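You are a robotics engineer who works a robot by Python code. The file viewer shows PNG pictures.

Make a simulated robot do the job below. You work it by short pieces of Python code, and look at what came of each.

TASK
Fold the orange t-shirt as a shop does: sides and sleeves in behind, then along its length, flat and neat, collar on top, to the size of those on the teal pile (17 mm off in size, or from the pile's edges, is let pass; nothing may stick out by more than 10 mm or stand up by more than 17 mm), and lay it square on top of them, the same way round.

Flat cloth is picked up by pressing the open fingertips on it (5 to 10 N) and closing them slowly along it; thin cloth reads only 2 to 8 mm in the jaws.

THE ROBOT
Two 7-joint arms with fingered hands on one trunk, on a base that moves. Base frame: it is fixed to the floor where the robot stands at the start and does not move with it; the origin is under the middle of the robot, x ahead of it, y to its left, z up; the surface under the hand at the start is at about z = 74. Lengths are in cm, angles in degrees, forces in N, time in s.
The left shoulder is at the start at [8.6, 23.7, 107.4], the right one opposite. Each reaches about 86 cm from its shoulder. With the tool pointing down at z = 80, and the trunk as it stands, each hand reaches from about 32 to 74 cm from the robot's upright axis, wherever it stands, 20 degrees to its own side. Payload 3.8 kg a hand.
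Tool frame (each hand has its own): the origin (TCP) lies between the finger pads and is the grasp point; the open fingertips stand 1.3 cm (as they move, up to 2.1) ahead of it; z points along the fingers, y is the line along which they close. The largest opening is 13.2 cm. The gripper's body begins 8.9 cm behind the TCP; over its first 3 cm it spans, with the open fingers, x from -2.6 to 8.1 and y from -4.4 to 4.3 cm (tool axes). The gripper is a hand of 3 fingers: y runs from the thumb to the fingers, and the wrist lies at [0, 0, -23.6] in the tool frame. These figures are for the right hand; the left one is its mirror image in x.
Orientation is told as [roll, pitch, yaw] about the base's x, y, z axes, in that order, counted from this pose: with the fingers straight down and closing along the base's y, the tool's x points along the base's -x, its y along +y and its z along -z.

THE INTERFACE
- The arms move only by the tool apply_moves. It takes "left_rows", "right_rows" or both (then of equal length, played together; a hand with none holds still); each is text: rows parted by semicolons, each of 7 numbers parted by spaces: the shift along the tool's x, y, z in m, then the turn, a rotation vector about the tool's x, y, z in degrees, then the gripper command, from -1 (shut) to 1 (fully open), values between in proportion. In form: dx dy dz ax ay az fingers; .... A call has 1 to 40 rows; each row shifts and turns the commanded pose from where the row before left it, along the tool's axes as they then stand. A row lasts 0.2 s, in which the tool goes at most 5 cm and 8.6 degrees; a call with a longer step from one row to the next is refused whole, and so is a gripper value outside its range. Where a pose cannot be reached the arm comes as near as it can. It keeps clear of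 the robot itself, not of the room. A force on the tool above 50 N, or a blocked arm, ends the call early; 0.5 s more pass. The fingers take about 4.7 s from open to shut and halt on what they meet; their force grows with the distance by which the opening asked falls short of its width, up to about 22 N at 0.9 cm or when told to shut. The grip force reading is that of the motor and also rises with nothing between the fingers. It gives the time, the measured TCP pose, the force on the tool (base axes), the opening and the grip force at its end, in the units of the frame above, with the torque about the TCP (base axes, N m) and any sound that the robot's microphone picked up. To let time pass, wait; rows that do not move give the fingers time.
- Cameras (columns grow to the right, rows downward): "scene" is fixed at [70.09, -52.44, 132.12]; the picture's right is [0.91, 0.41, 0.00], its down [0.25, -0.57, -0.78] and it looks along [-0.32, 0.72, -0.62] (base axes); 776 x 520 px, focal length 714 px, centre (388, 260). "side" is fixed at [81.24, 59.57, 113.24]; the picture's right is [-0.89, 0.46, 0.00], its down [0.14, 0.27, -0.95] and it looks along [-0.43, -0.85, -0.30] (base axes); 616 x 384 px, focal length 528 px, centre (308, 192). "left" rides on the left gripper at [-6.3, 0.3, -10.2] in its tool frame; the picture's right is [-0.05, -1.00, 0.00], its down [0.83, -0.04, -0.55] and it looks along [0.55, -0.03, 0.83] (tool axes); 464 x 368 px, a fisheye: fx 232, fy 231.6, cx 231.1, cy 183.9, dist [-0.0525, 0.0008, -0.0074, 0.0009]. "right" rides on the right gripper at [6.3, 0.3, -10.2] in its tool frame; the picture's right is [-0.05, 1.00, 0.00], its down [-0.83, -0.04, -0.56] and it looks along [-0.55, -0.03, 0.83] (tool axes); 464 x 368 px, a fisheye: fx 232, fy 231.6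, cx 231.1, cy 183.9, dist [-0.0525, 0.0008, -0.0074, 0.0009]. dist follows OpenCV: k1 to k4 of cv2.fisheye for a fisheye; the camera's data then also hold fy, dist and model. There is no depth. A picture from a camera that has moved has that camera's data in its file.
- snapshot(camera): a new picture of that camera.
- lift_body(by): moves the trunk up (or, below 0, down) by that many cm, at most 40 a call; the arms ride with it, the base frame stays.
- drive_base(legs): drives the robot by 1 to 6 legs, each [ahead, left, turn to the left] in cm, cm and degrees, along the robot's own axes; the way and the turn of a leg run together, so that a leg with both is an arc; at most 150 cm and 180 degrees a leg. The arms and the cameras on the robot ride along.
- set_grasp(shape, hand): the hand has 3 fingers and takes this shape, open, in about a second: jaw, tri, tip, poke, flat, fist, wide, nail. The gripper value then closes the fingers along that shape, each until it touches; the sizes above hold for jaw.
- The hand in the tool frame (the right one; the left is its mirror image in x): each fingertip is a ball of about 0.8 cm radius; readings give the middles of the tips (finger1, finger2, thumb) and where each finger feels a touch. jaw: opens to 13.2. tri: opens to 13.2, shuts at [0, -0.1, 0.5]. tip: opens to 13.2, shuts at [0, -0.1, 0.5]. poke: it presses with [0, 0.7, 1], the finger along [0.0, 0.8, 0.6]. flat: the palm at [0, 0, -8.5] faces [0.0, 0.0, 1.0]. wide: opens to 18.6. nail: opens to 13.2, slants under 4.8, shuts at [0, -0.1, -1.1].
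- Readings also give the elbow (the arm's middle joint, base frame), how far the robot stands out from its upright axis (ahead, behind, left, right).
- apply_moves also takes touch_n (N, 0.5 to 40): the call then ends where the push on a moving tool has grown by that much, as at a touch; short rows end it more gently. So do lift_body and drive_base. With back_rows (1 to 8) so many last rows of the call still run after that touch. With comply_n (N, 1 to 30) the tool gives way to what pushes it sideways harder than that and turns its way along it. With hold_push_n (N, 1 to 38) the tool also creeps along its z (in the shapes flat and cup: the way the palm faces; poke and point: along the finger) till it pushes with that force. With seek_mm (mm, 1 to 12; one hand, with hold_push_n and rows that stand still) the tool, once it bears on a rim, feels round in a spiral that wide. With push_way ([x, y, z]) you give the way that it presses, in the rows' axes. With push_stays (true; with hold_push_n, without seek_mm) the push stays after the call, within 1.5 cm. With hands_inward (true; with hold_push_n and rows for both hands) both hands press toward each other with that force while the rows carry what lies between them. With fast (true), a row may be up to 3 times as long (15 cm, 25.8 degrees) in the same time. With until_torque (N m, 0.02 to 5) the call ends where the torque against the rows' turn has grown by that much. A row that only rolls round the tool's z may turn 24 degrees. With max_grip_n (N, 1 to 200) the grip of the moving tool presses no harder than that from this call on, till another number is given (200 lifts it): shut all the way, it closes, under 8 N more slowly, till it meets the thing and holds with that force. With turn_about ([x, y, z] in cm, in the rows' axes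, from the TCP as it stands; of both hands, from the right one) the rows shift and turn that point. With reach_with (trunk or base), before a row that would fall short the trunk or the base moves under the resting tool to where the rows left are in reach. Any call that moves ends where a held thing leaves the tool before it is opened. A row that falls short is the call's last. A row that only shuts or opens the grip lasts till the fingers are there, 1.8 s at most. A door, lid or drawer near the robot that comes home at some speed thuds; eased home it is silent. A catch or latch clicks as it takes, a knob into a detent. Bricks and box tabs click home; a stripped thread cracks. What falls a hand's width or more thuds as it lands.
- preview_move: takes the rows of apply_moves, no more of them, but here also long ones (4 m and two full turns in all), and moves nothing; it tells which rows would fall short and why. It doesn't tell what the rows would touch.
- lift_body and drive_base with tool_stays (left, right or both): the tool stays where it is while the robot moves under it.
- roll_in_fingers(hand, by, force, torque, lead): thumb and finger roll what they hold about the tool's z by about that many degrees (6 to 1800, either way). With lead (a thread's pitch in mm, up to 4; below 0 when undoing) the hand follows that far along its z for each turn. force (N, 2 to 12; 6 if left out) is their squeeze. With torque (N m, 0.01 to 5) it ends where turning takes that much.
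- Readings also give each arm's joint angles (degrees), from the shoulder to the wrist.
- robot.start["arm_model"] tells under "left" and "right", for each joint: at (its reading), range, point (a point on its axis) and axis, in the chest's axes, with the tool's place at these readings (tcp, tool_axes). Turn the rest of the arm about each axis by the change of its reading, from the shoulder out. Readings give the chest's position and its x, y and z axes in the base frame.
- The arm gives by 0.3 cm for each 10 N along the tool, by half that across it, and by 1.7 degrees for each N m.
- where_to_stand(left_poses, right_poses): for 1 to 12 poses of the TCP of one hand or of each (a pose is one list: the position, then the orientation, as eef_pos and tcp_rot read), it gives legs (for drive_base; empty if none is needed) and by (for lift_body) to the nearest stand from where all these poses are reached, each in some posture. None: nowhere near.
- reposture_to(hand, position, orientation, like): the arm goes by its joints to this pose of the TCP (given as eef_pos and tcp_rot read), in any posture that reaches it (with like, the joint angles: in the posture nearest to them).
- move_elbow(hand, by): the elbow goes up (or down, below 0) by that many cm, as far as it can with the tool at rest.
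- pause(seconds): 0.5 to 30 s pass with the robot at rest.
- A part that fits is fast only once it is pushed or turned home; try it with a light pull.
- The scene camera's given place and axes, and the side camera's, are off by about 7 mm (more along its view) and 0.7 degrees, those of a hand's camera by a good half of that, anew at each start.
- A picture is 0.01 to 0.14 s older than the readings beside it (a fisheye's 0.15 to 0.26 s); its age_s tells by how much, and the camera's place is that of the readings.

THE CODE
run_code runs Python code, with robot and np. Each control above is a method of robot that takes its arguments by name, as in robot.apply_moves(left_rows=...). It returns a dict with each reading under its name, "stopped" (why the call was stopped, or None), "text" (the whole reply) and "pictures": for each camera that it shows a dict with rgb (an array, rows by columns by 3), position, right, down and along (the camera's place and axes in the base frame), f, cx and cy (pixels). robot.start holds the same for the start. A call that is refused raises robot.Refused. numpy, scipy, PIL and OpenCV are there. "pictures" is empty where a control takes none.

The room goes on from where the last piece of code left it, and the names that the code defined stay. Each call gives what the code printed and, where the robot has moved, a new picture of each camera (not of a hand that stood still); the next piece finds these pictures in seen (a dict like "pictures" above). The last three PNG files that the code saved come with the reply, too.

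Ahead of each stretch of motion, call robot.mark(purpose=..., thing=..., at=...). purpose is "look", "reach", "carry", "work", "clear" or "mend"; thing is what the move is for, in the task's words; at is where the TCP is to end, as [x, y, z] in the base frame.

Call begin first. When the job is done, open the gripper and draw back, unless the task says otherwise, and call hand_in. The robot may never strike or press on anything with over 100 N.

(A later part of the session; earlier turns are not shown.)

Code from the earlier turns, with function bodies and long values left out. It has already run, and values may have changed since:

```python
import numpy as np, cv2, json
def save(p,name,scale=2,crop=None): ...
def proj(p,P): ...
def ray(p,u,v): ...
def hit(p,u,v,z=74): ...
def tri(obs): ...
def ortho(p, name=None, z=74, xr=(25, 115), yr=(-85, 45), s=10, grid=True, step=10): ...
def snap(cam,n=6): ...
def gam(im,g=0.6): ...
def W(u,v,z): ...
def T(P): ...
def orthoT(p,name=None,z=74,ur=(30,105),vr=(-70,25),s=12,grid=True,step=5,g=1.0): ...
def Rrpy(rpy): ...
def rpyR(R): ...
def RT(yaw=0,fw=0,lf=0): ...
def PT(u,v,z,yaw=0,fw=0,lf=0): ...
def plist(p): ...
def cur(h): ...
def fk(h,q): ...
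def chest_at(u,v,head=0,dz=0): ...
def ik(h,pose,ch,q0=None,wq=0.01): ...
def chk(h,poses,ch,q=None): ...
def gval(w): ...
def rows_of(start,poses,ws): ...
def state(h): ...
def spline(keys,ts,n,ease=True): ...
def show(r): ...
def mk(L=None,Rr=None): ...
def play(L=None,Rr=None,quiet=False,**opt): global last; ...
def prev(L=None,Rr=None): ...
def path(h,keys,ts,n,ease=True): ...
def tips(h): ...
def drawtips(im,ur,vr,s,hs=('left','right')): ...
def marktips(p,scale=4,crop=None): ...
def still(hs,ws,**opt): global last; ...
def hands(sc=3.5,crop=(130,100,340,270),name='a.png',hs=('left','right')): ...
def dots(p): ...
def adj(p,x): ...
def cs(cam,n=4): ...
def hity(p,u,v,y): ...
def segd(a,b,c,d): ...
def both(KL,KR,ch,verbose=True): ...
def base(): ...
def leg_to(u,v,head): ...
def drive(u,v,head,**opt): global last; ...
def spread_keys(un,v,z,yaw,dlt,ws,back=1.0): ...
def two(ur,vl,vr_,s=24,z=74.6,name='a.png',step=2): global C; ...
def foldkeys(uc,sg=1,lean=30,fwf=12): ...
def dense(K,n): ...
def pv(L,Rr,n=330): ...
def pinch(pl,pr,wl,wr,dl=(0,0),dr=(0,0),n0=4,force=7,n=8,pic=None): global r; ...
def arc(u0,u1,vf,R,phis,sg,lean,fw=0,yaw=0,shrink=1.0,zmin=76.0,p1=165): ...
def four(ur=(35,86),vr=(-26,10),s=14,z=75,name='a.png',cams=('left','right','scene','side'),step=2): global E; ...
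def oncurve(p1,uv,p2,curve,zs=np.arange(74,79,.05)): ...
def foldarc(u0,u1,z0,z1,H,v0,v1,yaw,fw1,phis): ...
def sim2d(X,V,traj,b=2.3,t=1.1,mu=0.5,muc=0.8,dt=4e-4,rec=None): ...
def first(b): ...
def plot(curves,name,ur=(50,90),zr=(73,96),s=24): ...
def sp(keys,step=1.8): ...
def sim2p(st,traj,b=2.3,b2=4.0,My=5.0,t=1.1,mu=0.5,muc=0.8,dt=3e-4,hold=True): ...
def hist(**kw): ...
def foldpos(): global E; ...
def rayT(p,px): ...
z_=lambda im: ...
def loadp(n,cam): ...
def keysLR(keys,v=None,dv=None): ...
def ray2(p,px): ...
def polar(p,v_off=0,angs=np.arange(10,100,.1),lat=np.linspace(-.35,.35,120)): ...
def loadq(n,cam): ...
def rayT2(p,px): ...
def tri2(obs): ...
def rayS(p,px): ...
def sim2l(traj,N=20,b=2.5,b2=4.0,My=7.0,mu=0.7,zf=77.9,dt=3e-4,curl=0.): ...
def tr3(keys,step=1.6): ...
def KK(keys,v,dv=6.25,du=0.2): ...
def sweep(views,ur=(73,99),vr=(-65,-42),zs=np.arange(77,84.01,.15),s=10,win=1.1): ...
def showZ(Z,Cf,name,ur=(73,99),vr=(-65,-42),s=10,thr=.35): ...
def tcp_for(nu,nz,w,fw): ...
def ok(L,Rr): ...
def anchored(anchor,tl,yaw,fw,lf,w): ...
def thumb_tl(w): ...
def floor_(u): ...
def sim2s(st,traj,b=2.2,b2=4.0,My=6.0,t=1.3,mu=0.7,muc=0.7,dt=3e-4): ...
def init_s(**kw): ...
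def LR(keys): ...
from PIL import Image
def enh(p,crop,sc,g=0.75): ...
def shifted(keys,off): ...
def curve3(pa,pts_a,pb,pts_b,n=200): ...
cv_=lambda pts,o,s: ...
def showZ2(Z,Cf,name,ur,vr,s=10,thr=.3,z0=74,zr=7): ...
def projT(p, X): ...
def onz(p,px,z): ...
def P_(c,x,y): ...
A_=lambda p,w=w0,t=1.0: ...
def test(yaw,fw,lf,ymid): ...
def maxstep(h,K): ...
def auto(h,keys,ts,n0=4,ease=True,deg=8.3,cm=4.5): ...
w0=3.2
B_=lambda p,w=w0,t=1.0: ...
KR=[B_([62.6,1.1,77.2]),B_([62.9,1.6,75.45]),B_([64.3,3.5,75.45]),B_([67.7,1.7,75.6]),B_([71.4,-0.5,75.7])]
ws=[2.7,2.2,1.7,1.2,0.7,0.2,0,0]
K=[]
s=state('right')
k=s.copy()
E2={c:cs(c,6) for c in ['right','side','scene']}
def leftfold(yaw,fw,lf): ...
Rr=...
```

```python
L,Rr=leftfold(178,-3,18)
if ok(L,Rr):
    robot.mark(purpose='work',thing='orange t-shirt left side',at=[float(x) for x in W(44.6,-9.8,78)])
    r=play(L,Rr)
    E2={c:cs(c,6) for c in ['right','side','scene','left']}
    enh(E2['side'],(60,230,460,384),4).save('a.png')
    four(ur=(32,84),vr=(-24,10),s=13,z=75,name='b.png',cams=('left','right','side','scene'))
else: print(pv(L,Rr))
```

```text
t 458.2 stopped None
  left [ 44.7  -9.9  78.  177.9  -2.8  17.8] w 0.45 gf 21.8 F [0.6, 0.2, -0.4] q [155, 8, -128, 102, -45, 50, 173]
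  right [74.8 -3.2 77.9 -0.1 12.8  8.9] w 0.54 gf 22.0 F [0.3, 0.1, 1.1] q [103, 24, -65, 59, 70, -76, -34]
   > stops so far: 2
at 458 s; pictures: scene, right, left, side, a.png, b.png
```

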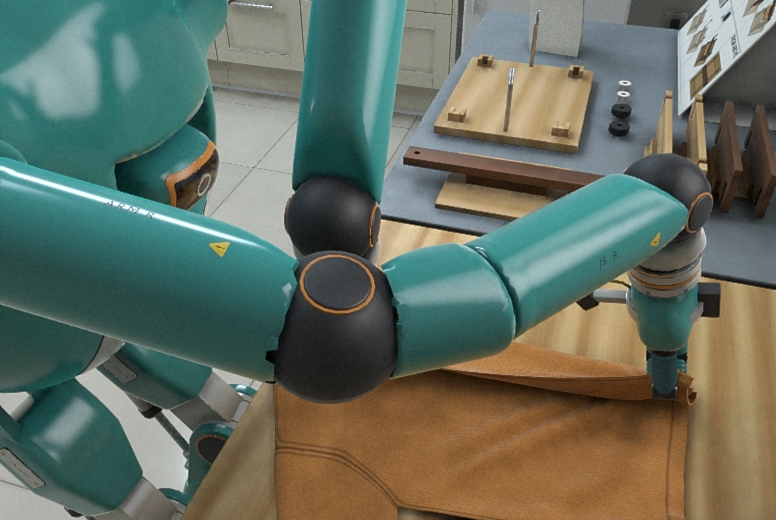

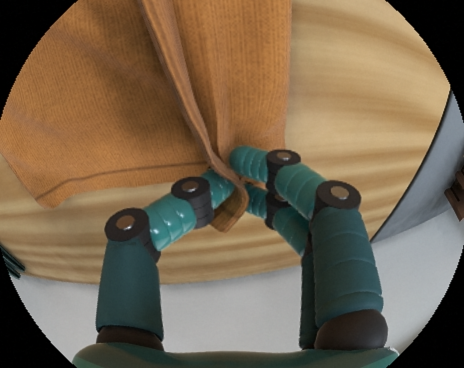

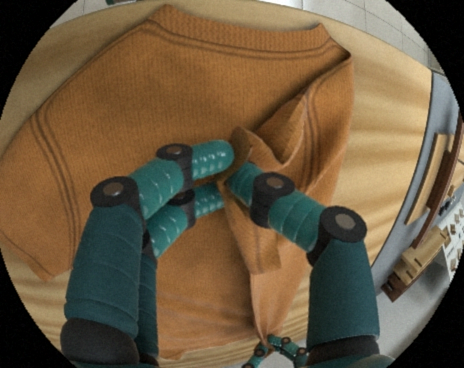

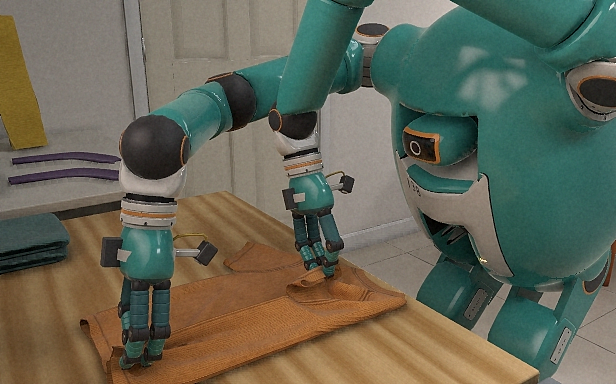

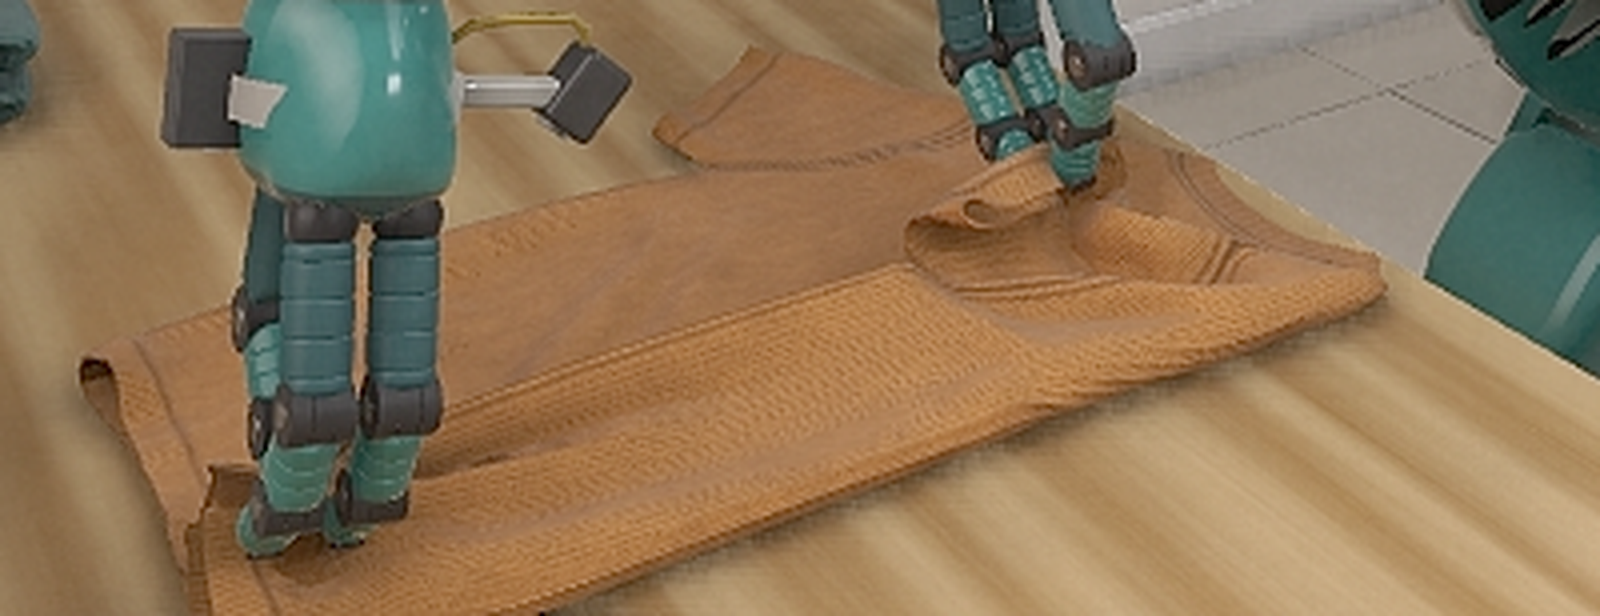

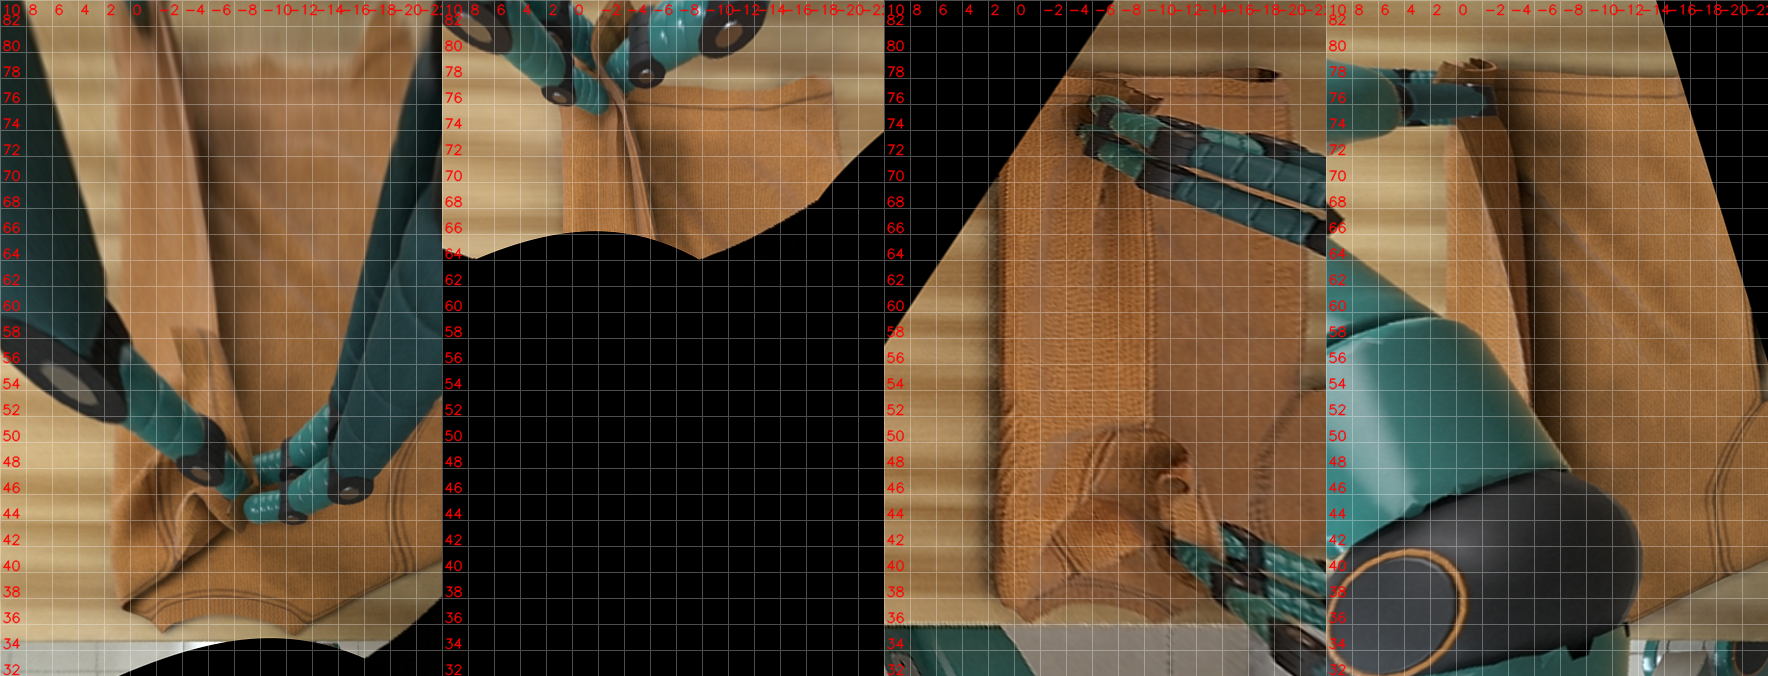

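```python
robot.mark(purpose='clear',thing='orange t-shirt left hem corner',at=[float(x) for x in W(72,-10,84)])
Rr=path('right',[[74.8,-5.0,77.9,0,12,6,3.2]],[1],7)
r=play(None,Rr,quiet=True)
KR=[[74.3,-6.2,81,0,12,8,3.5],[66,-20,85,-12,8,8,3.7],[50,-30,82,-28,0,3,3.7]]
Rr=path('right',KR,[0.7,2.0,3.4],17)
if ok(None,Rr):
    robot.mark(purpose='reach',thing='orange t-shirt right sleeve',at=[float(x) for x in W(46,-29,75.5)])
    r=play(None,Rr)
    E2={c:cs(c,6) for c in ['right','side','scene','left']}
    enh(E2['side'],(60,230,460,384),4).save('a.png')
    four(ur=(32,84),vr=(-36,6),s=12,z=75,name='b.png',cams=('right','side','scene'))
else: print(pv(None,Rr))
```

```text
t 463.8 stopped None
  left [ 44.6  -9.9  78.  177.8  -3.   18.2] w 0.45 gf 22.2 F [0.2, 0.1, -0.6] q [155, 8, -128, 102, -44, 51, 172]
  right [ 50.  -30.1  82.  -28.    0.    3. ] w 3.63 gf 0.0 F [0.6, 0.0, 0.6] q [82, 80, -54, 130, 88, -86, 8]
   > stops so far: 2
at 464 s; pictures: scene, right, side, a.png, b.png
```

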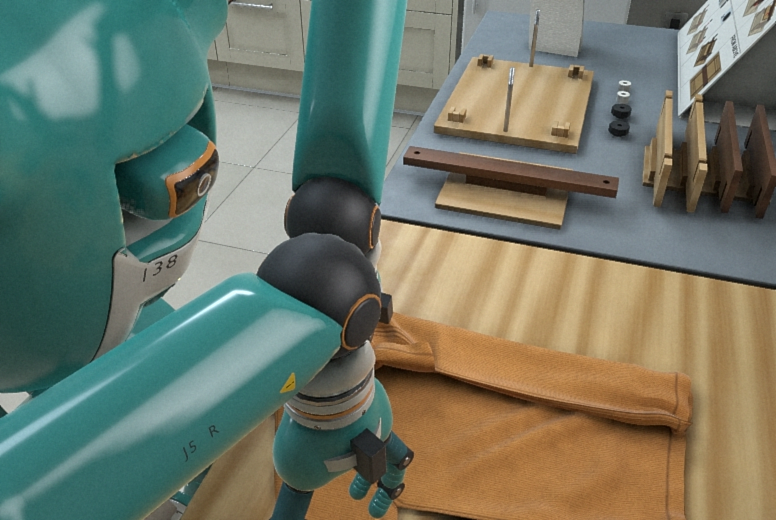

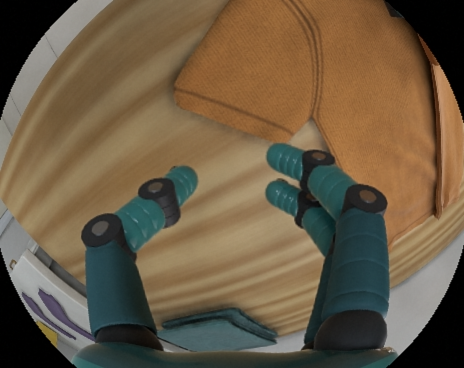

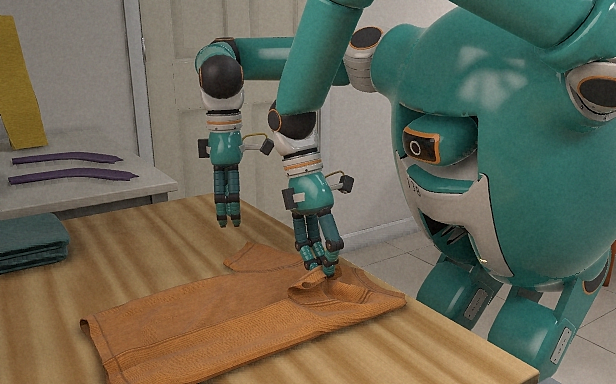

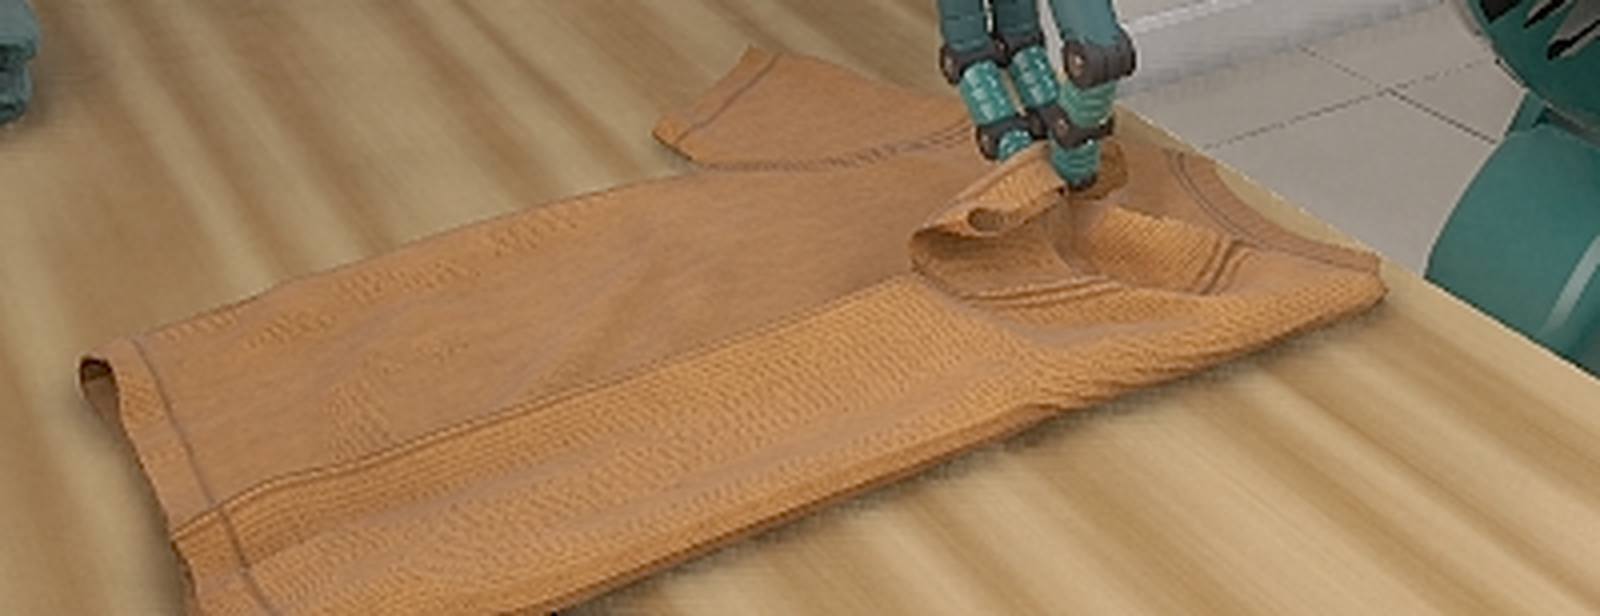

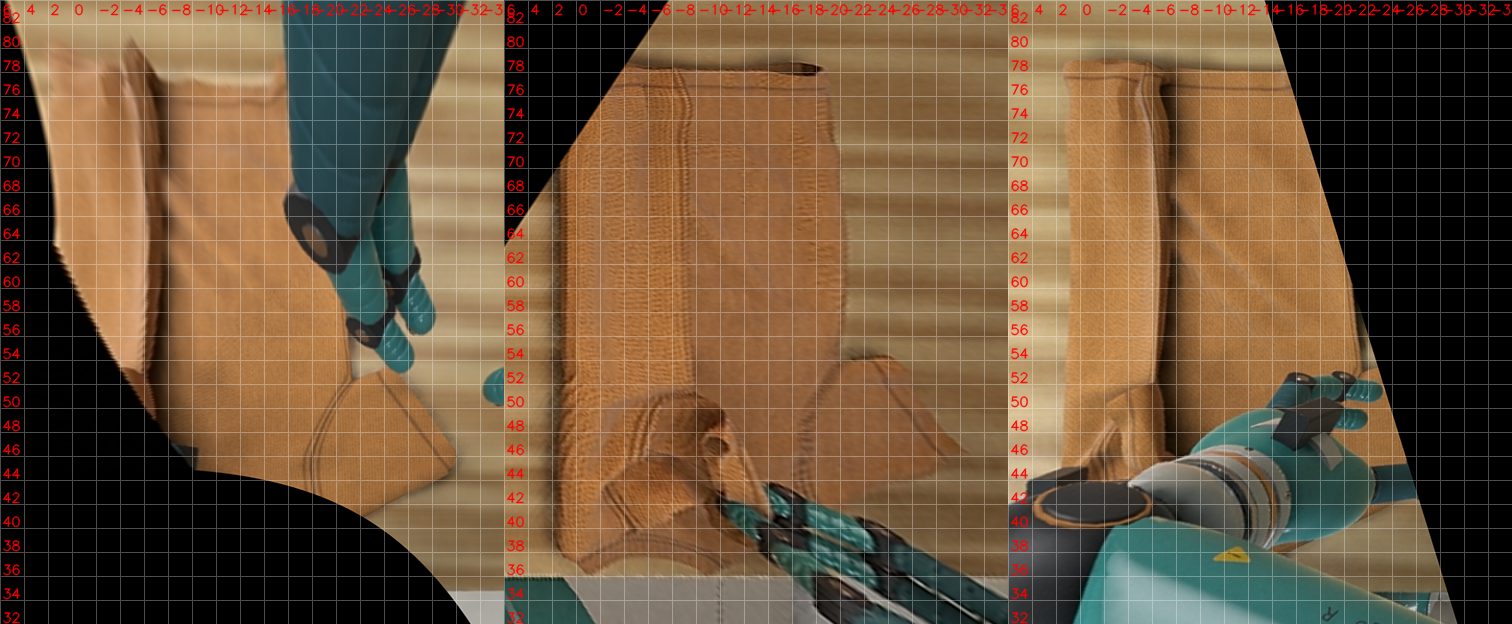

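```python
robot.mark(purpose='clear',thing='orange t-shirt left sleeve',at=[float(x) for x in W(48,-10,85)])
KL=[[45.2,-11.2,78.2,176,-2,12,2.6],[45.6,-12.0,79.5,172,0,8,3.4],[48,-10,85,150,3,0,3.7]]
KR=[[49.5,-30.2,81.5,-28,0,10,3.7],[49,-30.4,81,-28,0,12,3.7],[48.5,-30.4,80.5,-28,0,8,3.7]]
ts=[1.2,1.8,3.0]
L=path('left',KL,ts,15);Rr=path('right',KR,ts,15)
if ok(L,Rr):
    r=play(L,Rr)
    E2={c:cs(c,6) for c in ['right','side','scene','left']}
    enh(E2['side'],(200,220,460,384),5).save('a.png')
    four(ur=(32,62),vr=(-34,6),s=14,z=75,name='b.png',cams=('left','right','side'))
else: print(pv(L,Rr))
```

```text
t 467.1 stopped None
  left [ 48.  -10.   85.  150.3   2.9  -0.4] w 3.54 gf 0.0 F [-0.2, -0.2, -0.9] q [159, 29, -125, 115, -57, 40, 149]
  right [ 48.5 -30.4  80.5 -27.6   0.4   8. ] w 3.63 gf 0.1 F [0.6, 0.2, 0.8] q [76, 85, -53, 133, 88, -77, 4]
   > stops so far: 2
at 467 s; pictures: scene, right, left, side, a.png, b.png
```

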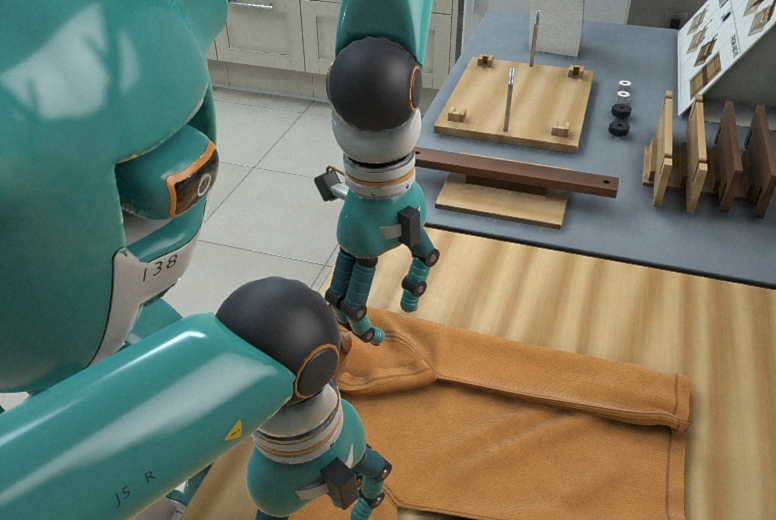

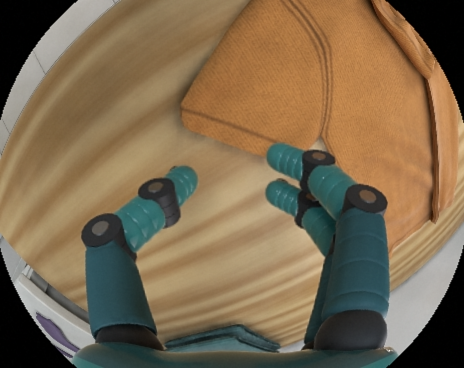

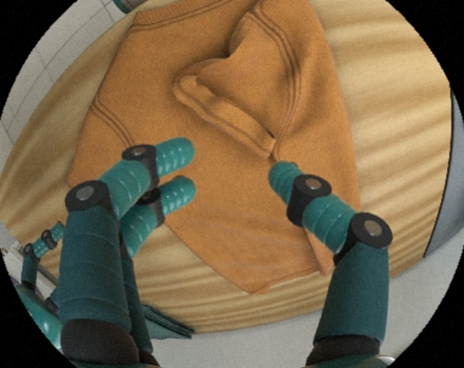

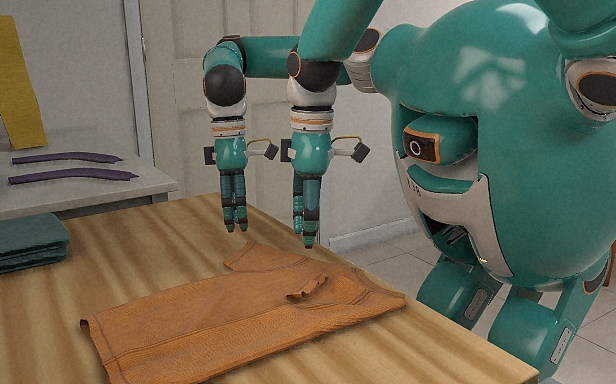

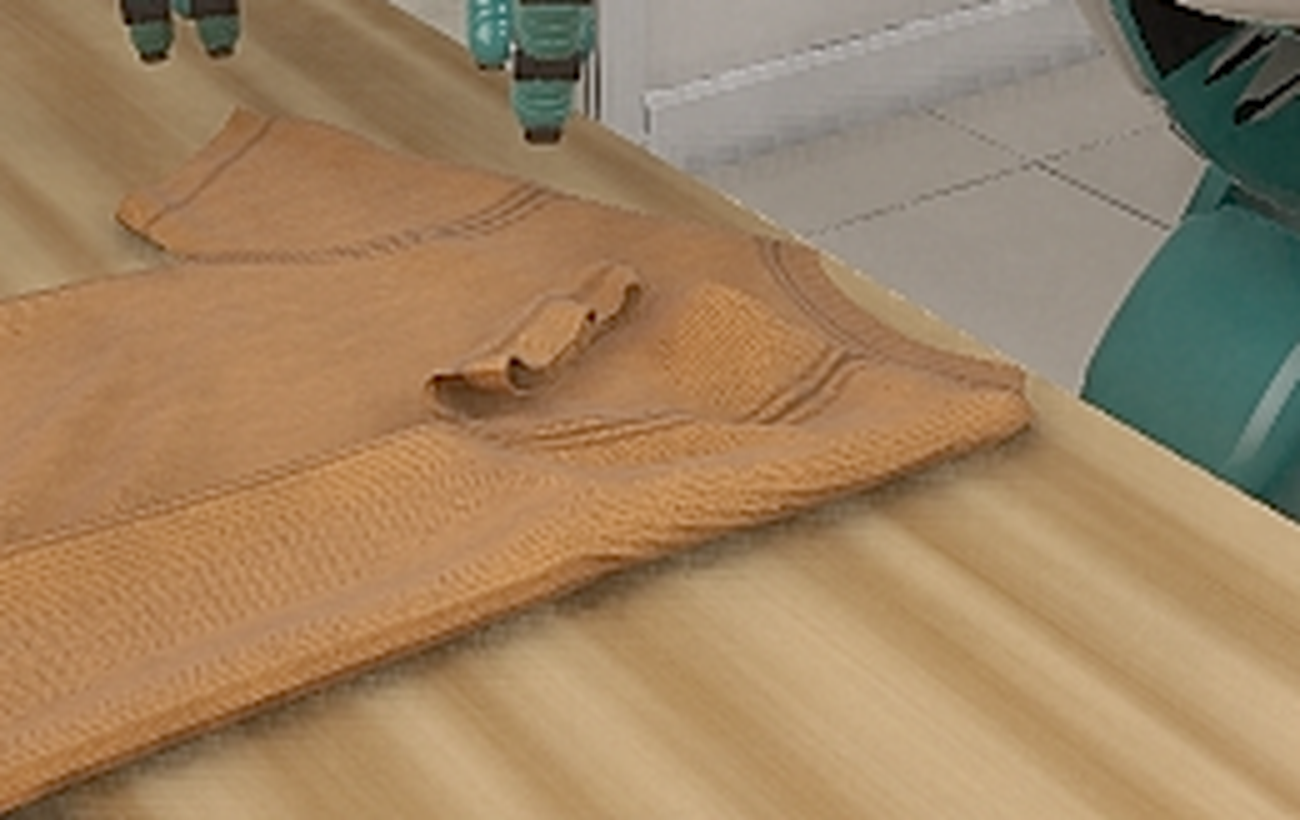

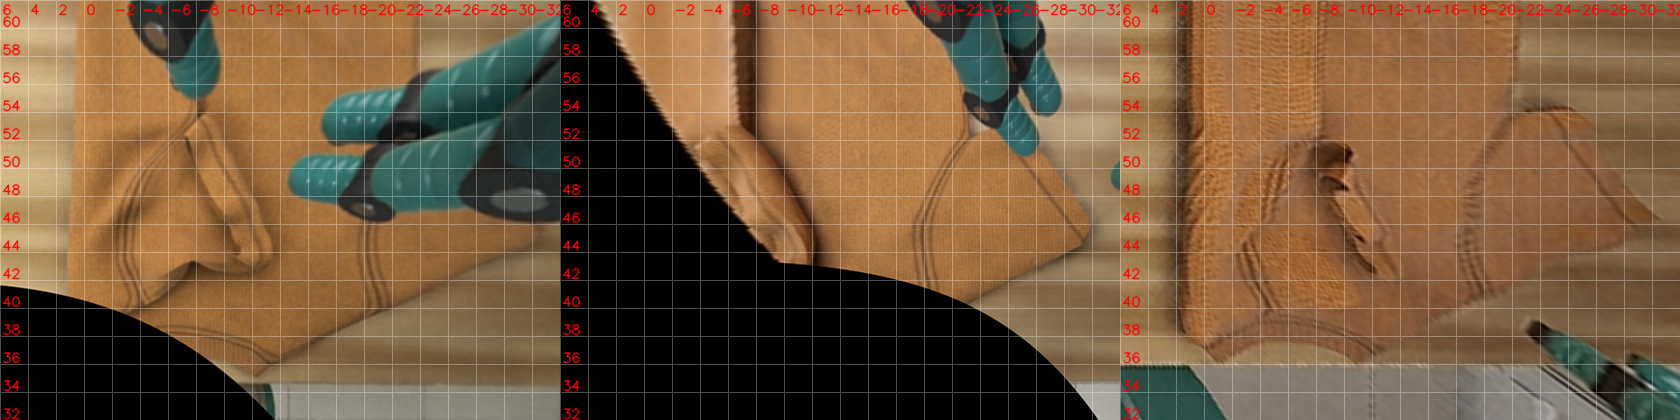

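```python
def fing_tl(w): return [0,(max(w,0.5)/2+0.75),0.48]
w0=3.7
C_=lambda p,t=1.0,w=w0: anchored(p,fing_tl(w),27,13*t,-25*t,w)
KL=[[47.5,-8,85,95,6,-10,w0],C_([46.6,-4.4,79.0]),C_([46.9,-5.0,76.2]),C_([48.6,-8.4,76.0]),C_([50.6,-12.6,75.9]),C_([51.2,-13.8,78.5])]
L=auto('left',KL,[1.6,3.4,4.1,4.9,5.9,6.5],n0=30); print(len(L))
if ok(L,None):
    robot.mark(purpose='mend',thing='orange t-shirt left sleeve',at=[float(x) for x in W(51,-15,78)])
    r=play(L,None)
    E2={c:cs(c,6) for c in ['right','side','scene','left']}
    enh(E2['side'],(200,220,460,384),5).save('a.png')
    four(ur=(32,62),vr=(-34,6),s=14,z=75,name='b.png',cams=('left','right','side'))
else: print(pv(L,None))
```

```text
Traceback (most recent call last):
  File "code185", line 5, in <module>
    L=auto('left',KL,[1.6,3.4,4.1,4.9,5.9,6.5],n0=30); print(len(L))
  File "code175", line 9, in auto
    raise Exception('too long')
Exception: too long
at 467 s; pictures: none, as the robot has not moved
```

```python
L=auto('left',[[47.5,-7.5,84,85,7,-13,w0],C_([46.6,-4.4,78.6])],[1,2],n0=14); print(len(L))
if ok(L,None):
    robot.mark(purpose='mend',thing='orange t-shirt left sleeve',at=[float(x) for x in W(51,-15,78)])
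    r=play(L,None)
    L=path('left',[C_([46.9,-5.0,76.2]),C_([48.6,-8.4,76.0]),C_([50.6,-12.6,75.9]),C_([51.2,-13.8,78.5])],[0.7,1.5,2.5,3.1],16)
    if ok(L,None):
        r=play(L,None)
    else: print(pv(L,None))
    E2={c:cs(c,6) for c in ['right','side','scene','left']}
    enh(E2['side'],(200,220,460,384),5).save('a.png')
    four(ur=(32,62),vr=(-34,6),s=14,z=75,name='b.png',cams=('left','right','side'))
else: print(pv(L,None))
```

```text
19
t 471.4 stopped None
  left [ 47.5  -6.3  80.3  26.8  12.8 -25. ] w 3.54 gf 0.1 F [-0.2, -0.1, -1.3] q [139, 51, -125, 138, -137, 33, 77]
  right [ 48.5 -30.4  80.5 -27.6  -0.    7.9] w 3.63 gf 0.1 F [0.5, -0.1, 0.6] q [76, 85, -53, 132, 88, -78, 4]
   > stops so far: 2
t 474.8 stopped None
  left [ 52.1 -15.6  80.2  27.1  13.2 -24.8] w 3.54 gf 0.1 F [0.0, 0.3, -1.0] q [139, 36, -118, 120, -120, 30, 69]
  right [ 48.5 -30.4  80.5 -27.6  -0.    7.9] w 3.63 gf 0.0 F [0.5, 0.1, 0.6] q [76, 85, -53, 132, 88, -78, 4]
   > stops so far: 2
at 475 s; pictures: scene, left, side, a.png, b.png
```

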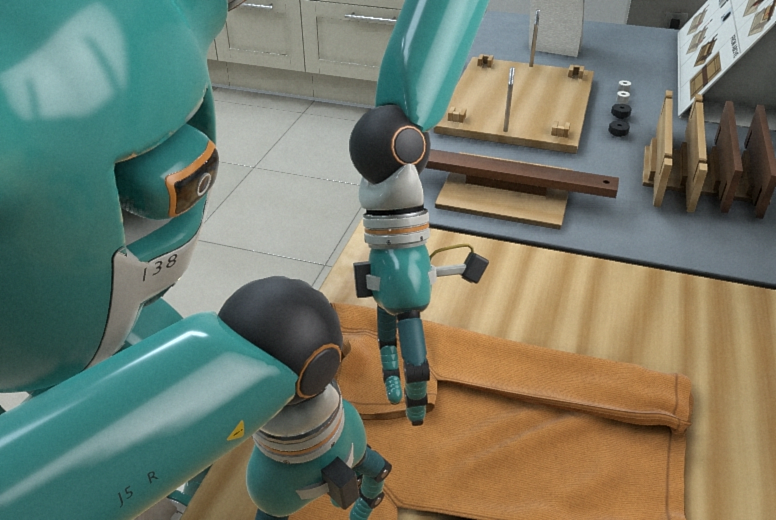

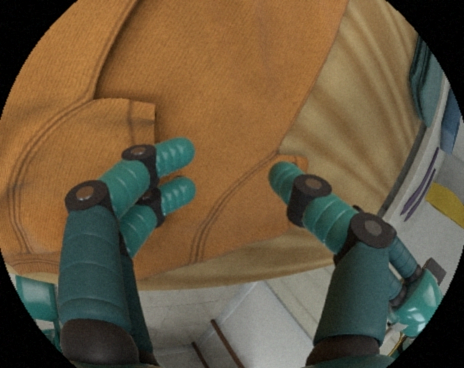

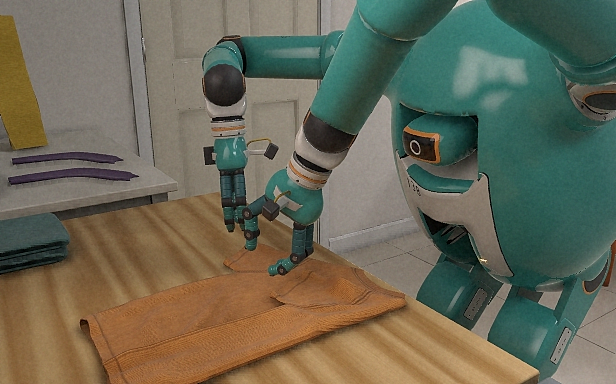

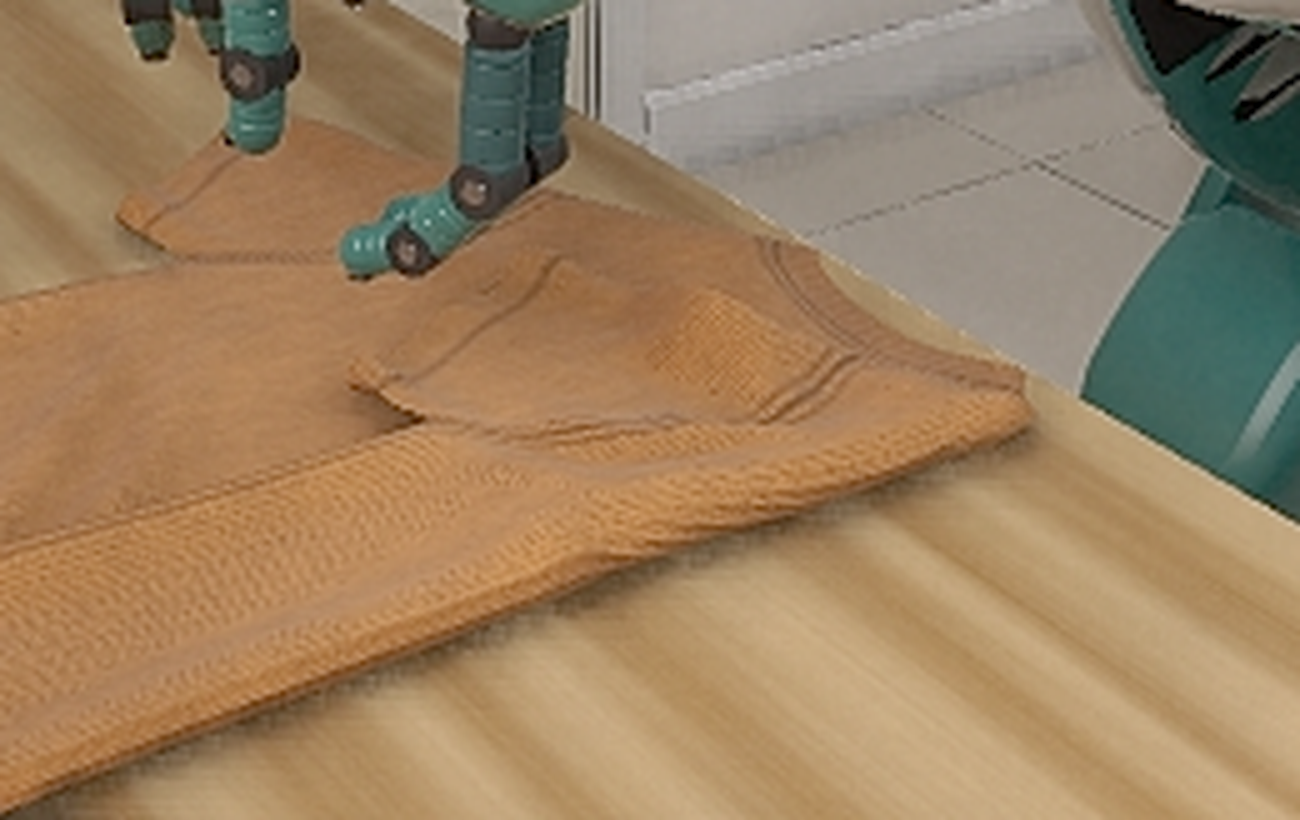

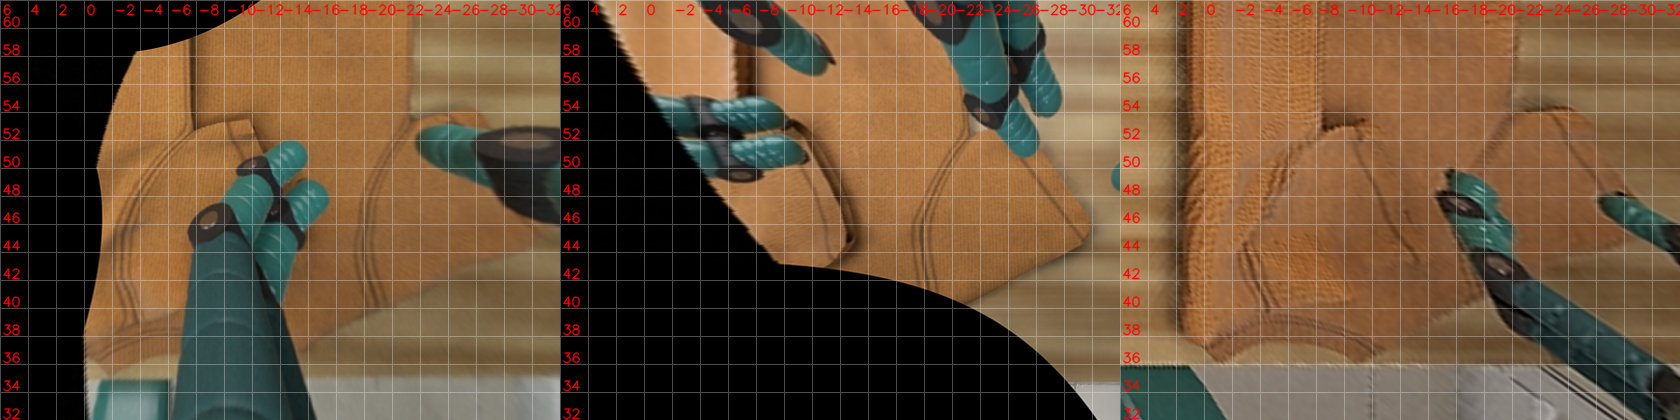

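```python
KL=[[60,-16,84,18,12,-14,3.7],[74.3,-20.5,81,0,12,-3,3.7]]
KR=[[48,-29.5,80.5,5,0,4,3.7],[47.2,-28.1,79.5,36,0,0,3.7]]
ts=[1.2,2.8]
L=path('left',KL,ts,14);Rr=path('right',KR,ts,14)
print(maxstep('left',L),maxstep('right',Rr))
if ok(L,Rr):
    robot.mark(purpose='reach',thing='orange t-shirt right side',at=[float(x) for x in W(74.3,-20.5,75.5)])
    r=play(L,Rr)
    E2={c:cs(c,6) for c in ['right','side','scene','left']}
    a=orthoT(E2['left'],ur=(62,84),vr=(-30,-8),s=28,z=74.8,step=2)
    b=orthoT(E2['right'],ur=(36,58),vr=(-38,-16),s=28,z=74.6,step=2)
    c=orthoT(E2['side'],ur=(62,84),vr=(-30,-8),s=28,z=74.8,step=2)
    Image.fromarray(np.hstack([a,b,c])).save('a.png')
    print(tips('left'),tips('right'))
else: print(pv(L,Rr))
```

```text
(np.float64(2.5230557914698895), np.float64(3.4791307027116796)) (np.float64(0.32235976309097963), np.float64(6.8353253151022475))
t 478.2 stopped None
  left [ 74.3 -20.5  80.9  -0.1  11.7  -3. ] w 3.54 gf 0.0 F [0.3, 0.0, -0.8] q [124, 2, -106, 24, -65, 69, -43]
  right [ 47.3 -28.1  79.6  36.1   0.2  -0.1] w 3.63 gf 0.1 F [0.7, -0.1, 1.1] q [82, 75, -59, 135, 82, -88, -47]
   > stops so far: 2
[[ 75.67 -17.93  80.47]
 [ 73.26 -17.93  79.99]
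 [ 74.32 -23.32  80.66]] [[ 44.71 -26.68  79.01]
 [ 46.71 -25.28  79.07]
 [ 48.82 -30.29  79.14]]
at 478 s; pictures: scene, right, left, side, a.png
```

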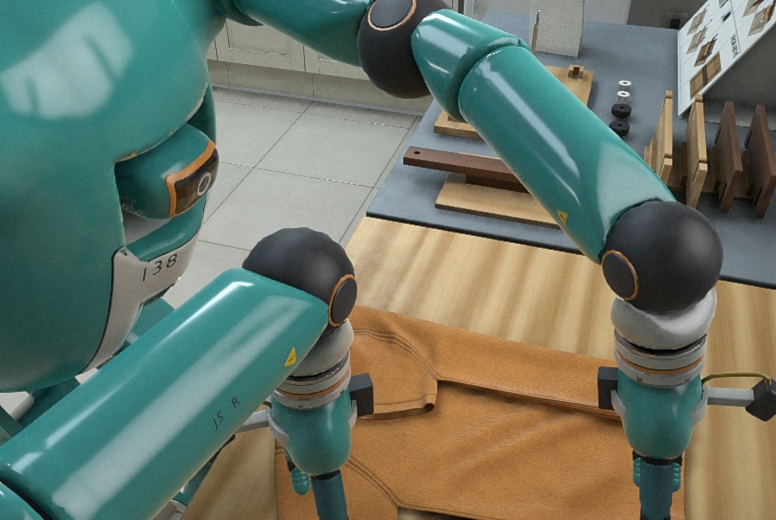

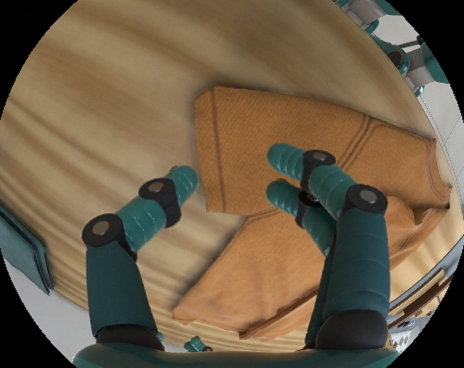

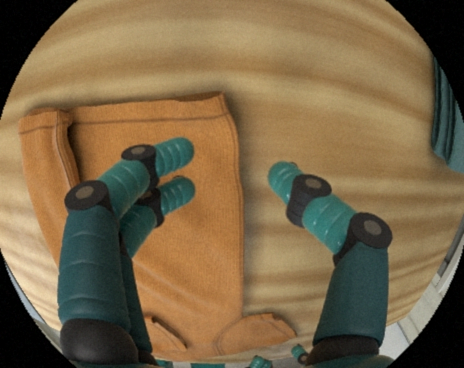

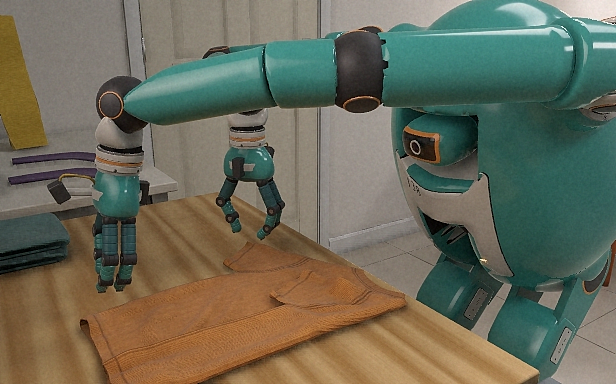

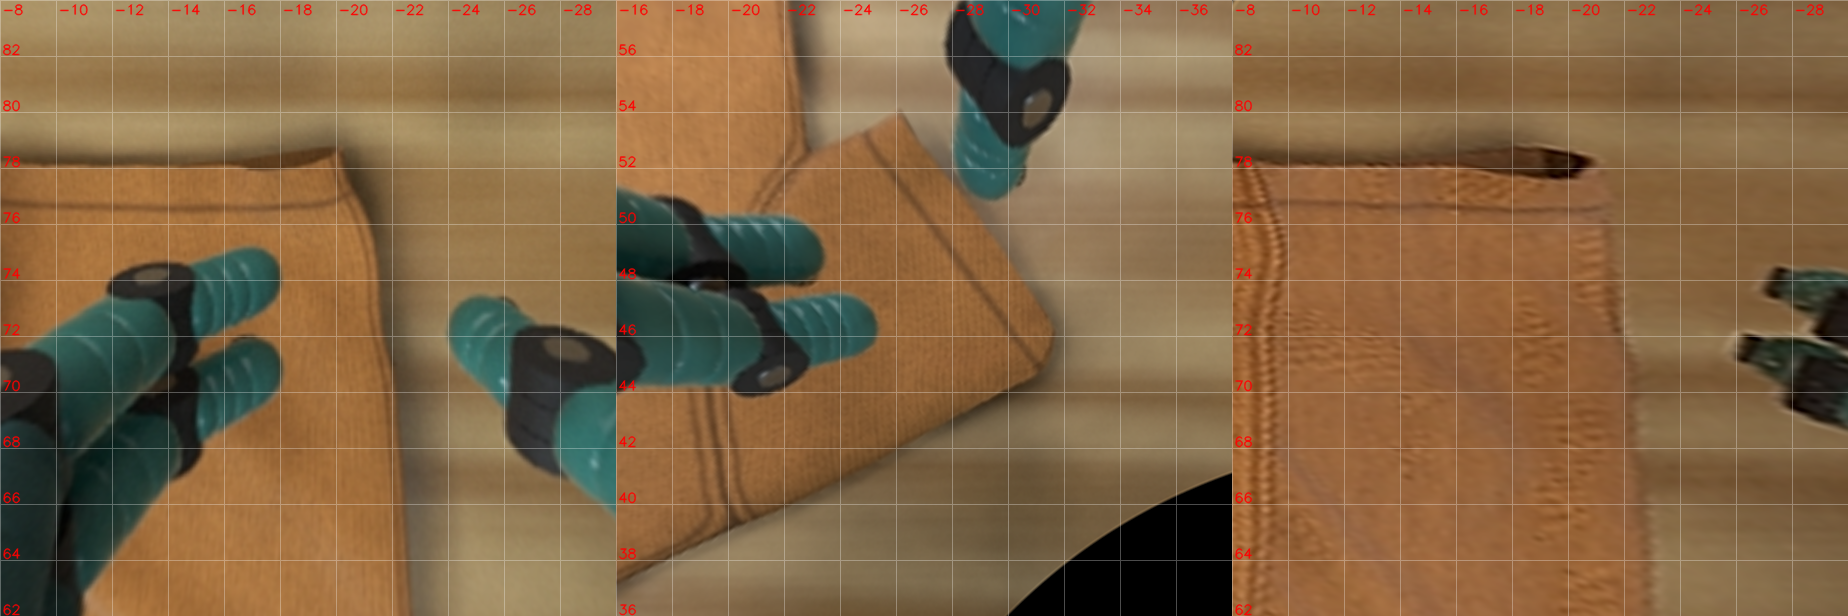

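```python
def rightfold(vl=-10.9,vr=-4.4):
    KL=[[74.3,-19.2,79.5,0,12,-4,0],[74.3,-16.2,81.3,0,12,-12,0],[74.3,-12.8,80.3,0,12,-22,0],[74.3,vl,77.8,0,12,-28,0]]
    KR=[[45.8,-25,81,28,0,0,0],[45.6,-17,85.2,8,0,-5,0],[45.5,-9,83.2,-14,0,-12,0],[45.5,vr,78.3,-28,0,-16,0]]
    return KL,KR
for fw in (10,14):
    KL,KR=rightfold()
    KL=[[74.3,-20.5,75.3,0,fw,2,3.7],[74.3,-18.7,75.3,0,fw,2,0]]+KL
    KR=[[47.2,-28.1,75.3,36,0,0,3.7],[46.1,-26.6,75.3,36,0,0,0]]+KR
    ts=[1,2,3,4.2,5.3,6.3]
    L=path('left',KL,ts,32);Rr=path('right',KR,ts,32)
    print(fw,robot.preview_move(**mk(L,Rr))['text'][:420])
```

```text
10 left hand would fall short: row 3, 4, 5 (row 3: the arm is stretched; short by 1.5 cm and 1.0 degrees; another posture of the arm reaches the last pose; with reach_with the robot looks for a place from which the rows are in reach)
left fingertips at the last pose, as now bent (base frame): [[76.3, -0.3, 76.3], [74.0, -0.7, 75.9], [75.3, -5.2, 78.8]]
right fingertips at the last pose, as now bent (base frame): [[45.6,
14 left hand would fall short: row 4, 6 (row 4: the arm is stretched; short by 0.7 cm and 1.0 degrees; another posture of the arm reaches the last pose; with reach_with the robot looks for a place from which the rows are in reach)
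left fingertips at the last pose, as now bent (base frame): [[76.3, -0.3, 76.3], [74.0, -0.7, 75.9], [75.3, -5.2, 78.8]]
right fingertips at the last pose, as now bent (base frame): [[45.6, 3.
at 478 s; pictures: scene, side
```

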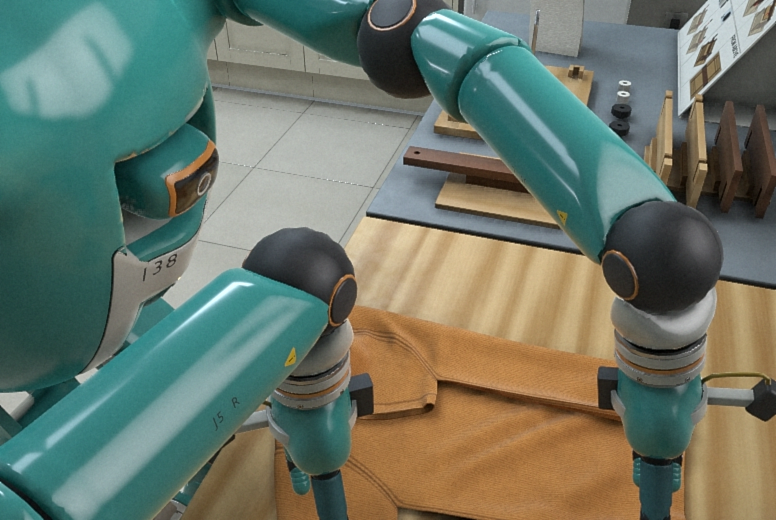

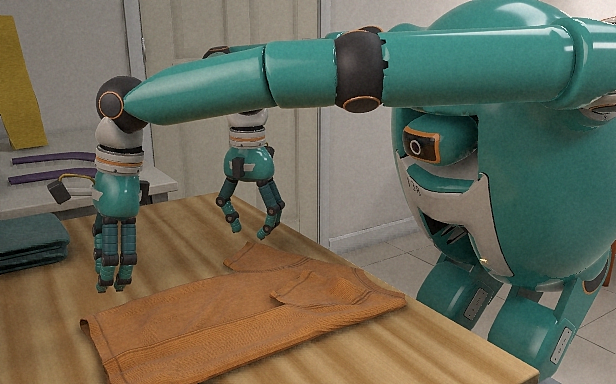

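```python
r=drive(10.3,-8.5,-13,tool_stays='both')
okp=pinch([74.3,-20.6,76.4,0,6,1.5],[47.2,-28.1,76.3,36,0,0],3.7,3.7,dl=(0,1.8),dr=(-1.0,1.4),n0=6)
print(okp,tips('left'),tips('right'))
```

```text
leg [  0.3  -1.  -13.2]
t 480.8 stopped None
  left [ 74.3 -20.5  81.   -0.3  12.   -3.2] w 3.54 gf 0.0 F [0.3, 0.1, -0.7] q [129, 32, -115, 66, -69, 57, -22]
  right [ 47.2 -28.1  79.6  35.6   0.1  -0. ] w 3.63 gf 0.0 F [0.8, -0.4, 1.1] q [91, 55, -63, 123, 80, -94, -52]
   > stops so far: 2
  base [ 10.27  -8.7  -13.1 ] chest [ 14.1   -9.83 107.62]
t 483.8 stopped None
  left [ 74.4 -20.6  75.6  -0.1   6.3   1.6] w 3.63 gf 0.1 F [-0.2, 1.1, 7.4] q [121, 23, -113, 48, -66, 64, -31]
  right [ 47.1 -28.1  75.7  36.    0.2   0.3] w 3.63 gf 0.1 F [0.6, -0.2, 5.8] q [87, 53, -66, 122, 74, -91, -53]
   > left_touch: [-, -, [0.55, -3.15, 1.33]]
   > stops so far: 2
t 486.1 stopped None
  left [ 74.4 -19.   75.3  -0.    6.3   1.2] w 0.87 gf 21.9 F [0.1, -2.0, 8.3] q [121, 26, -113, 52, -67, 62, -30]
  right [ 46.2 -26.8  75.4  36.    0.3   0.1] w 0.87 gf 22.3 F [1.8, -2.1, 8.5] q [87, 52, -66, 123, 73, -92, -50]
   > stops so far: 2
True [[ 75.64 -18.29  75.1 ]
 [ 73.22 -18.39  75.02]
 [ 74.4  -19.42  75.25]] [[ 44.9  -27.04  75.08]
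 [ 46.79 -25.49  75.06]
 [ 46.59 -27.31  75.47]]
at 486 s; pictures: scene, right, left, side, a.png
```

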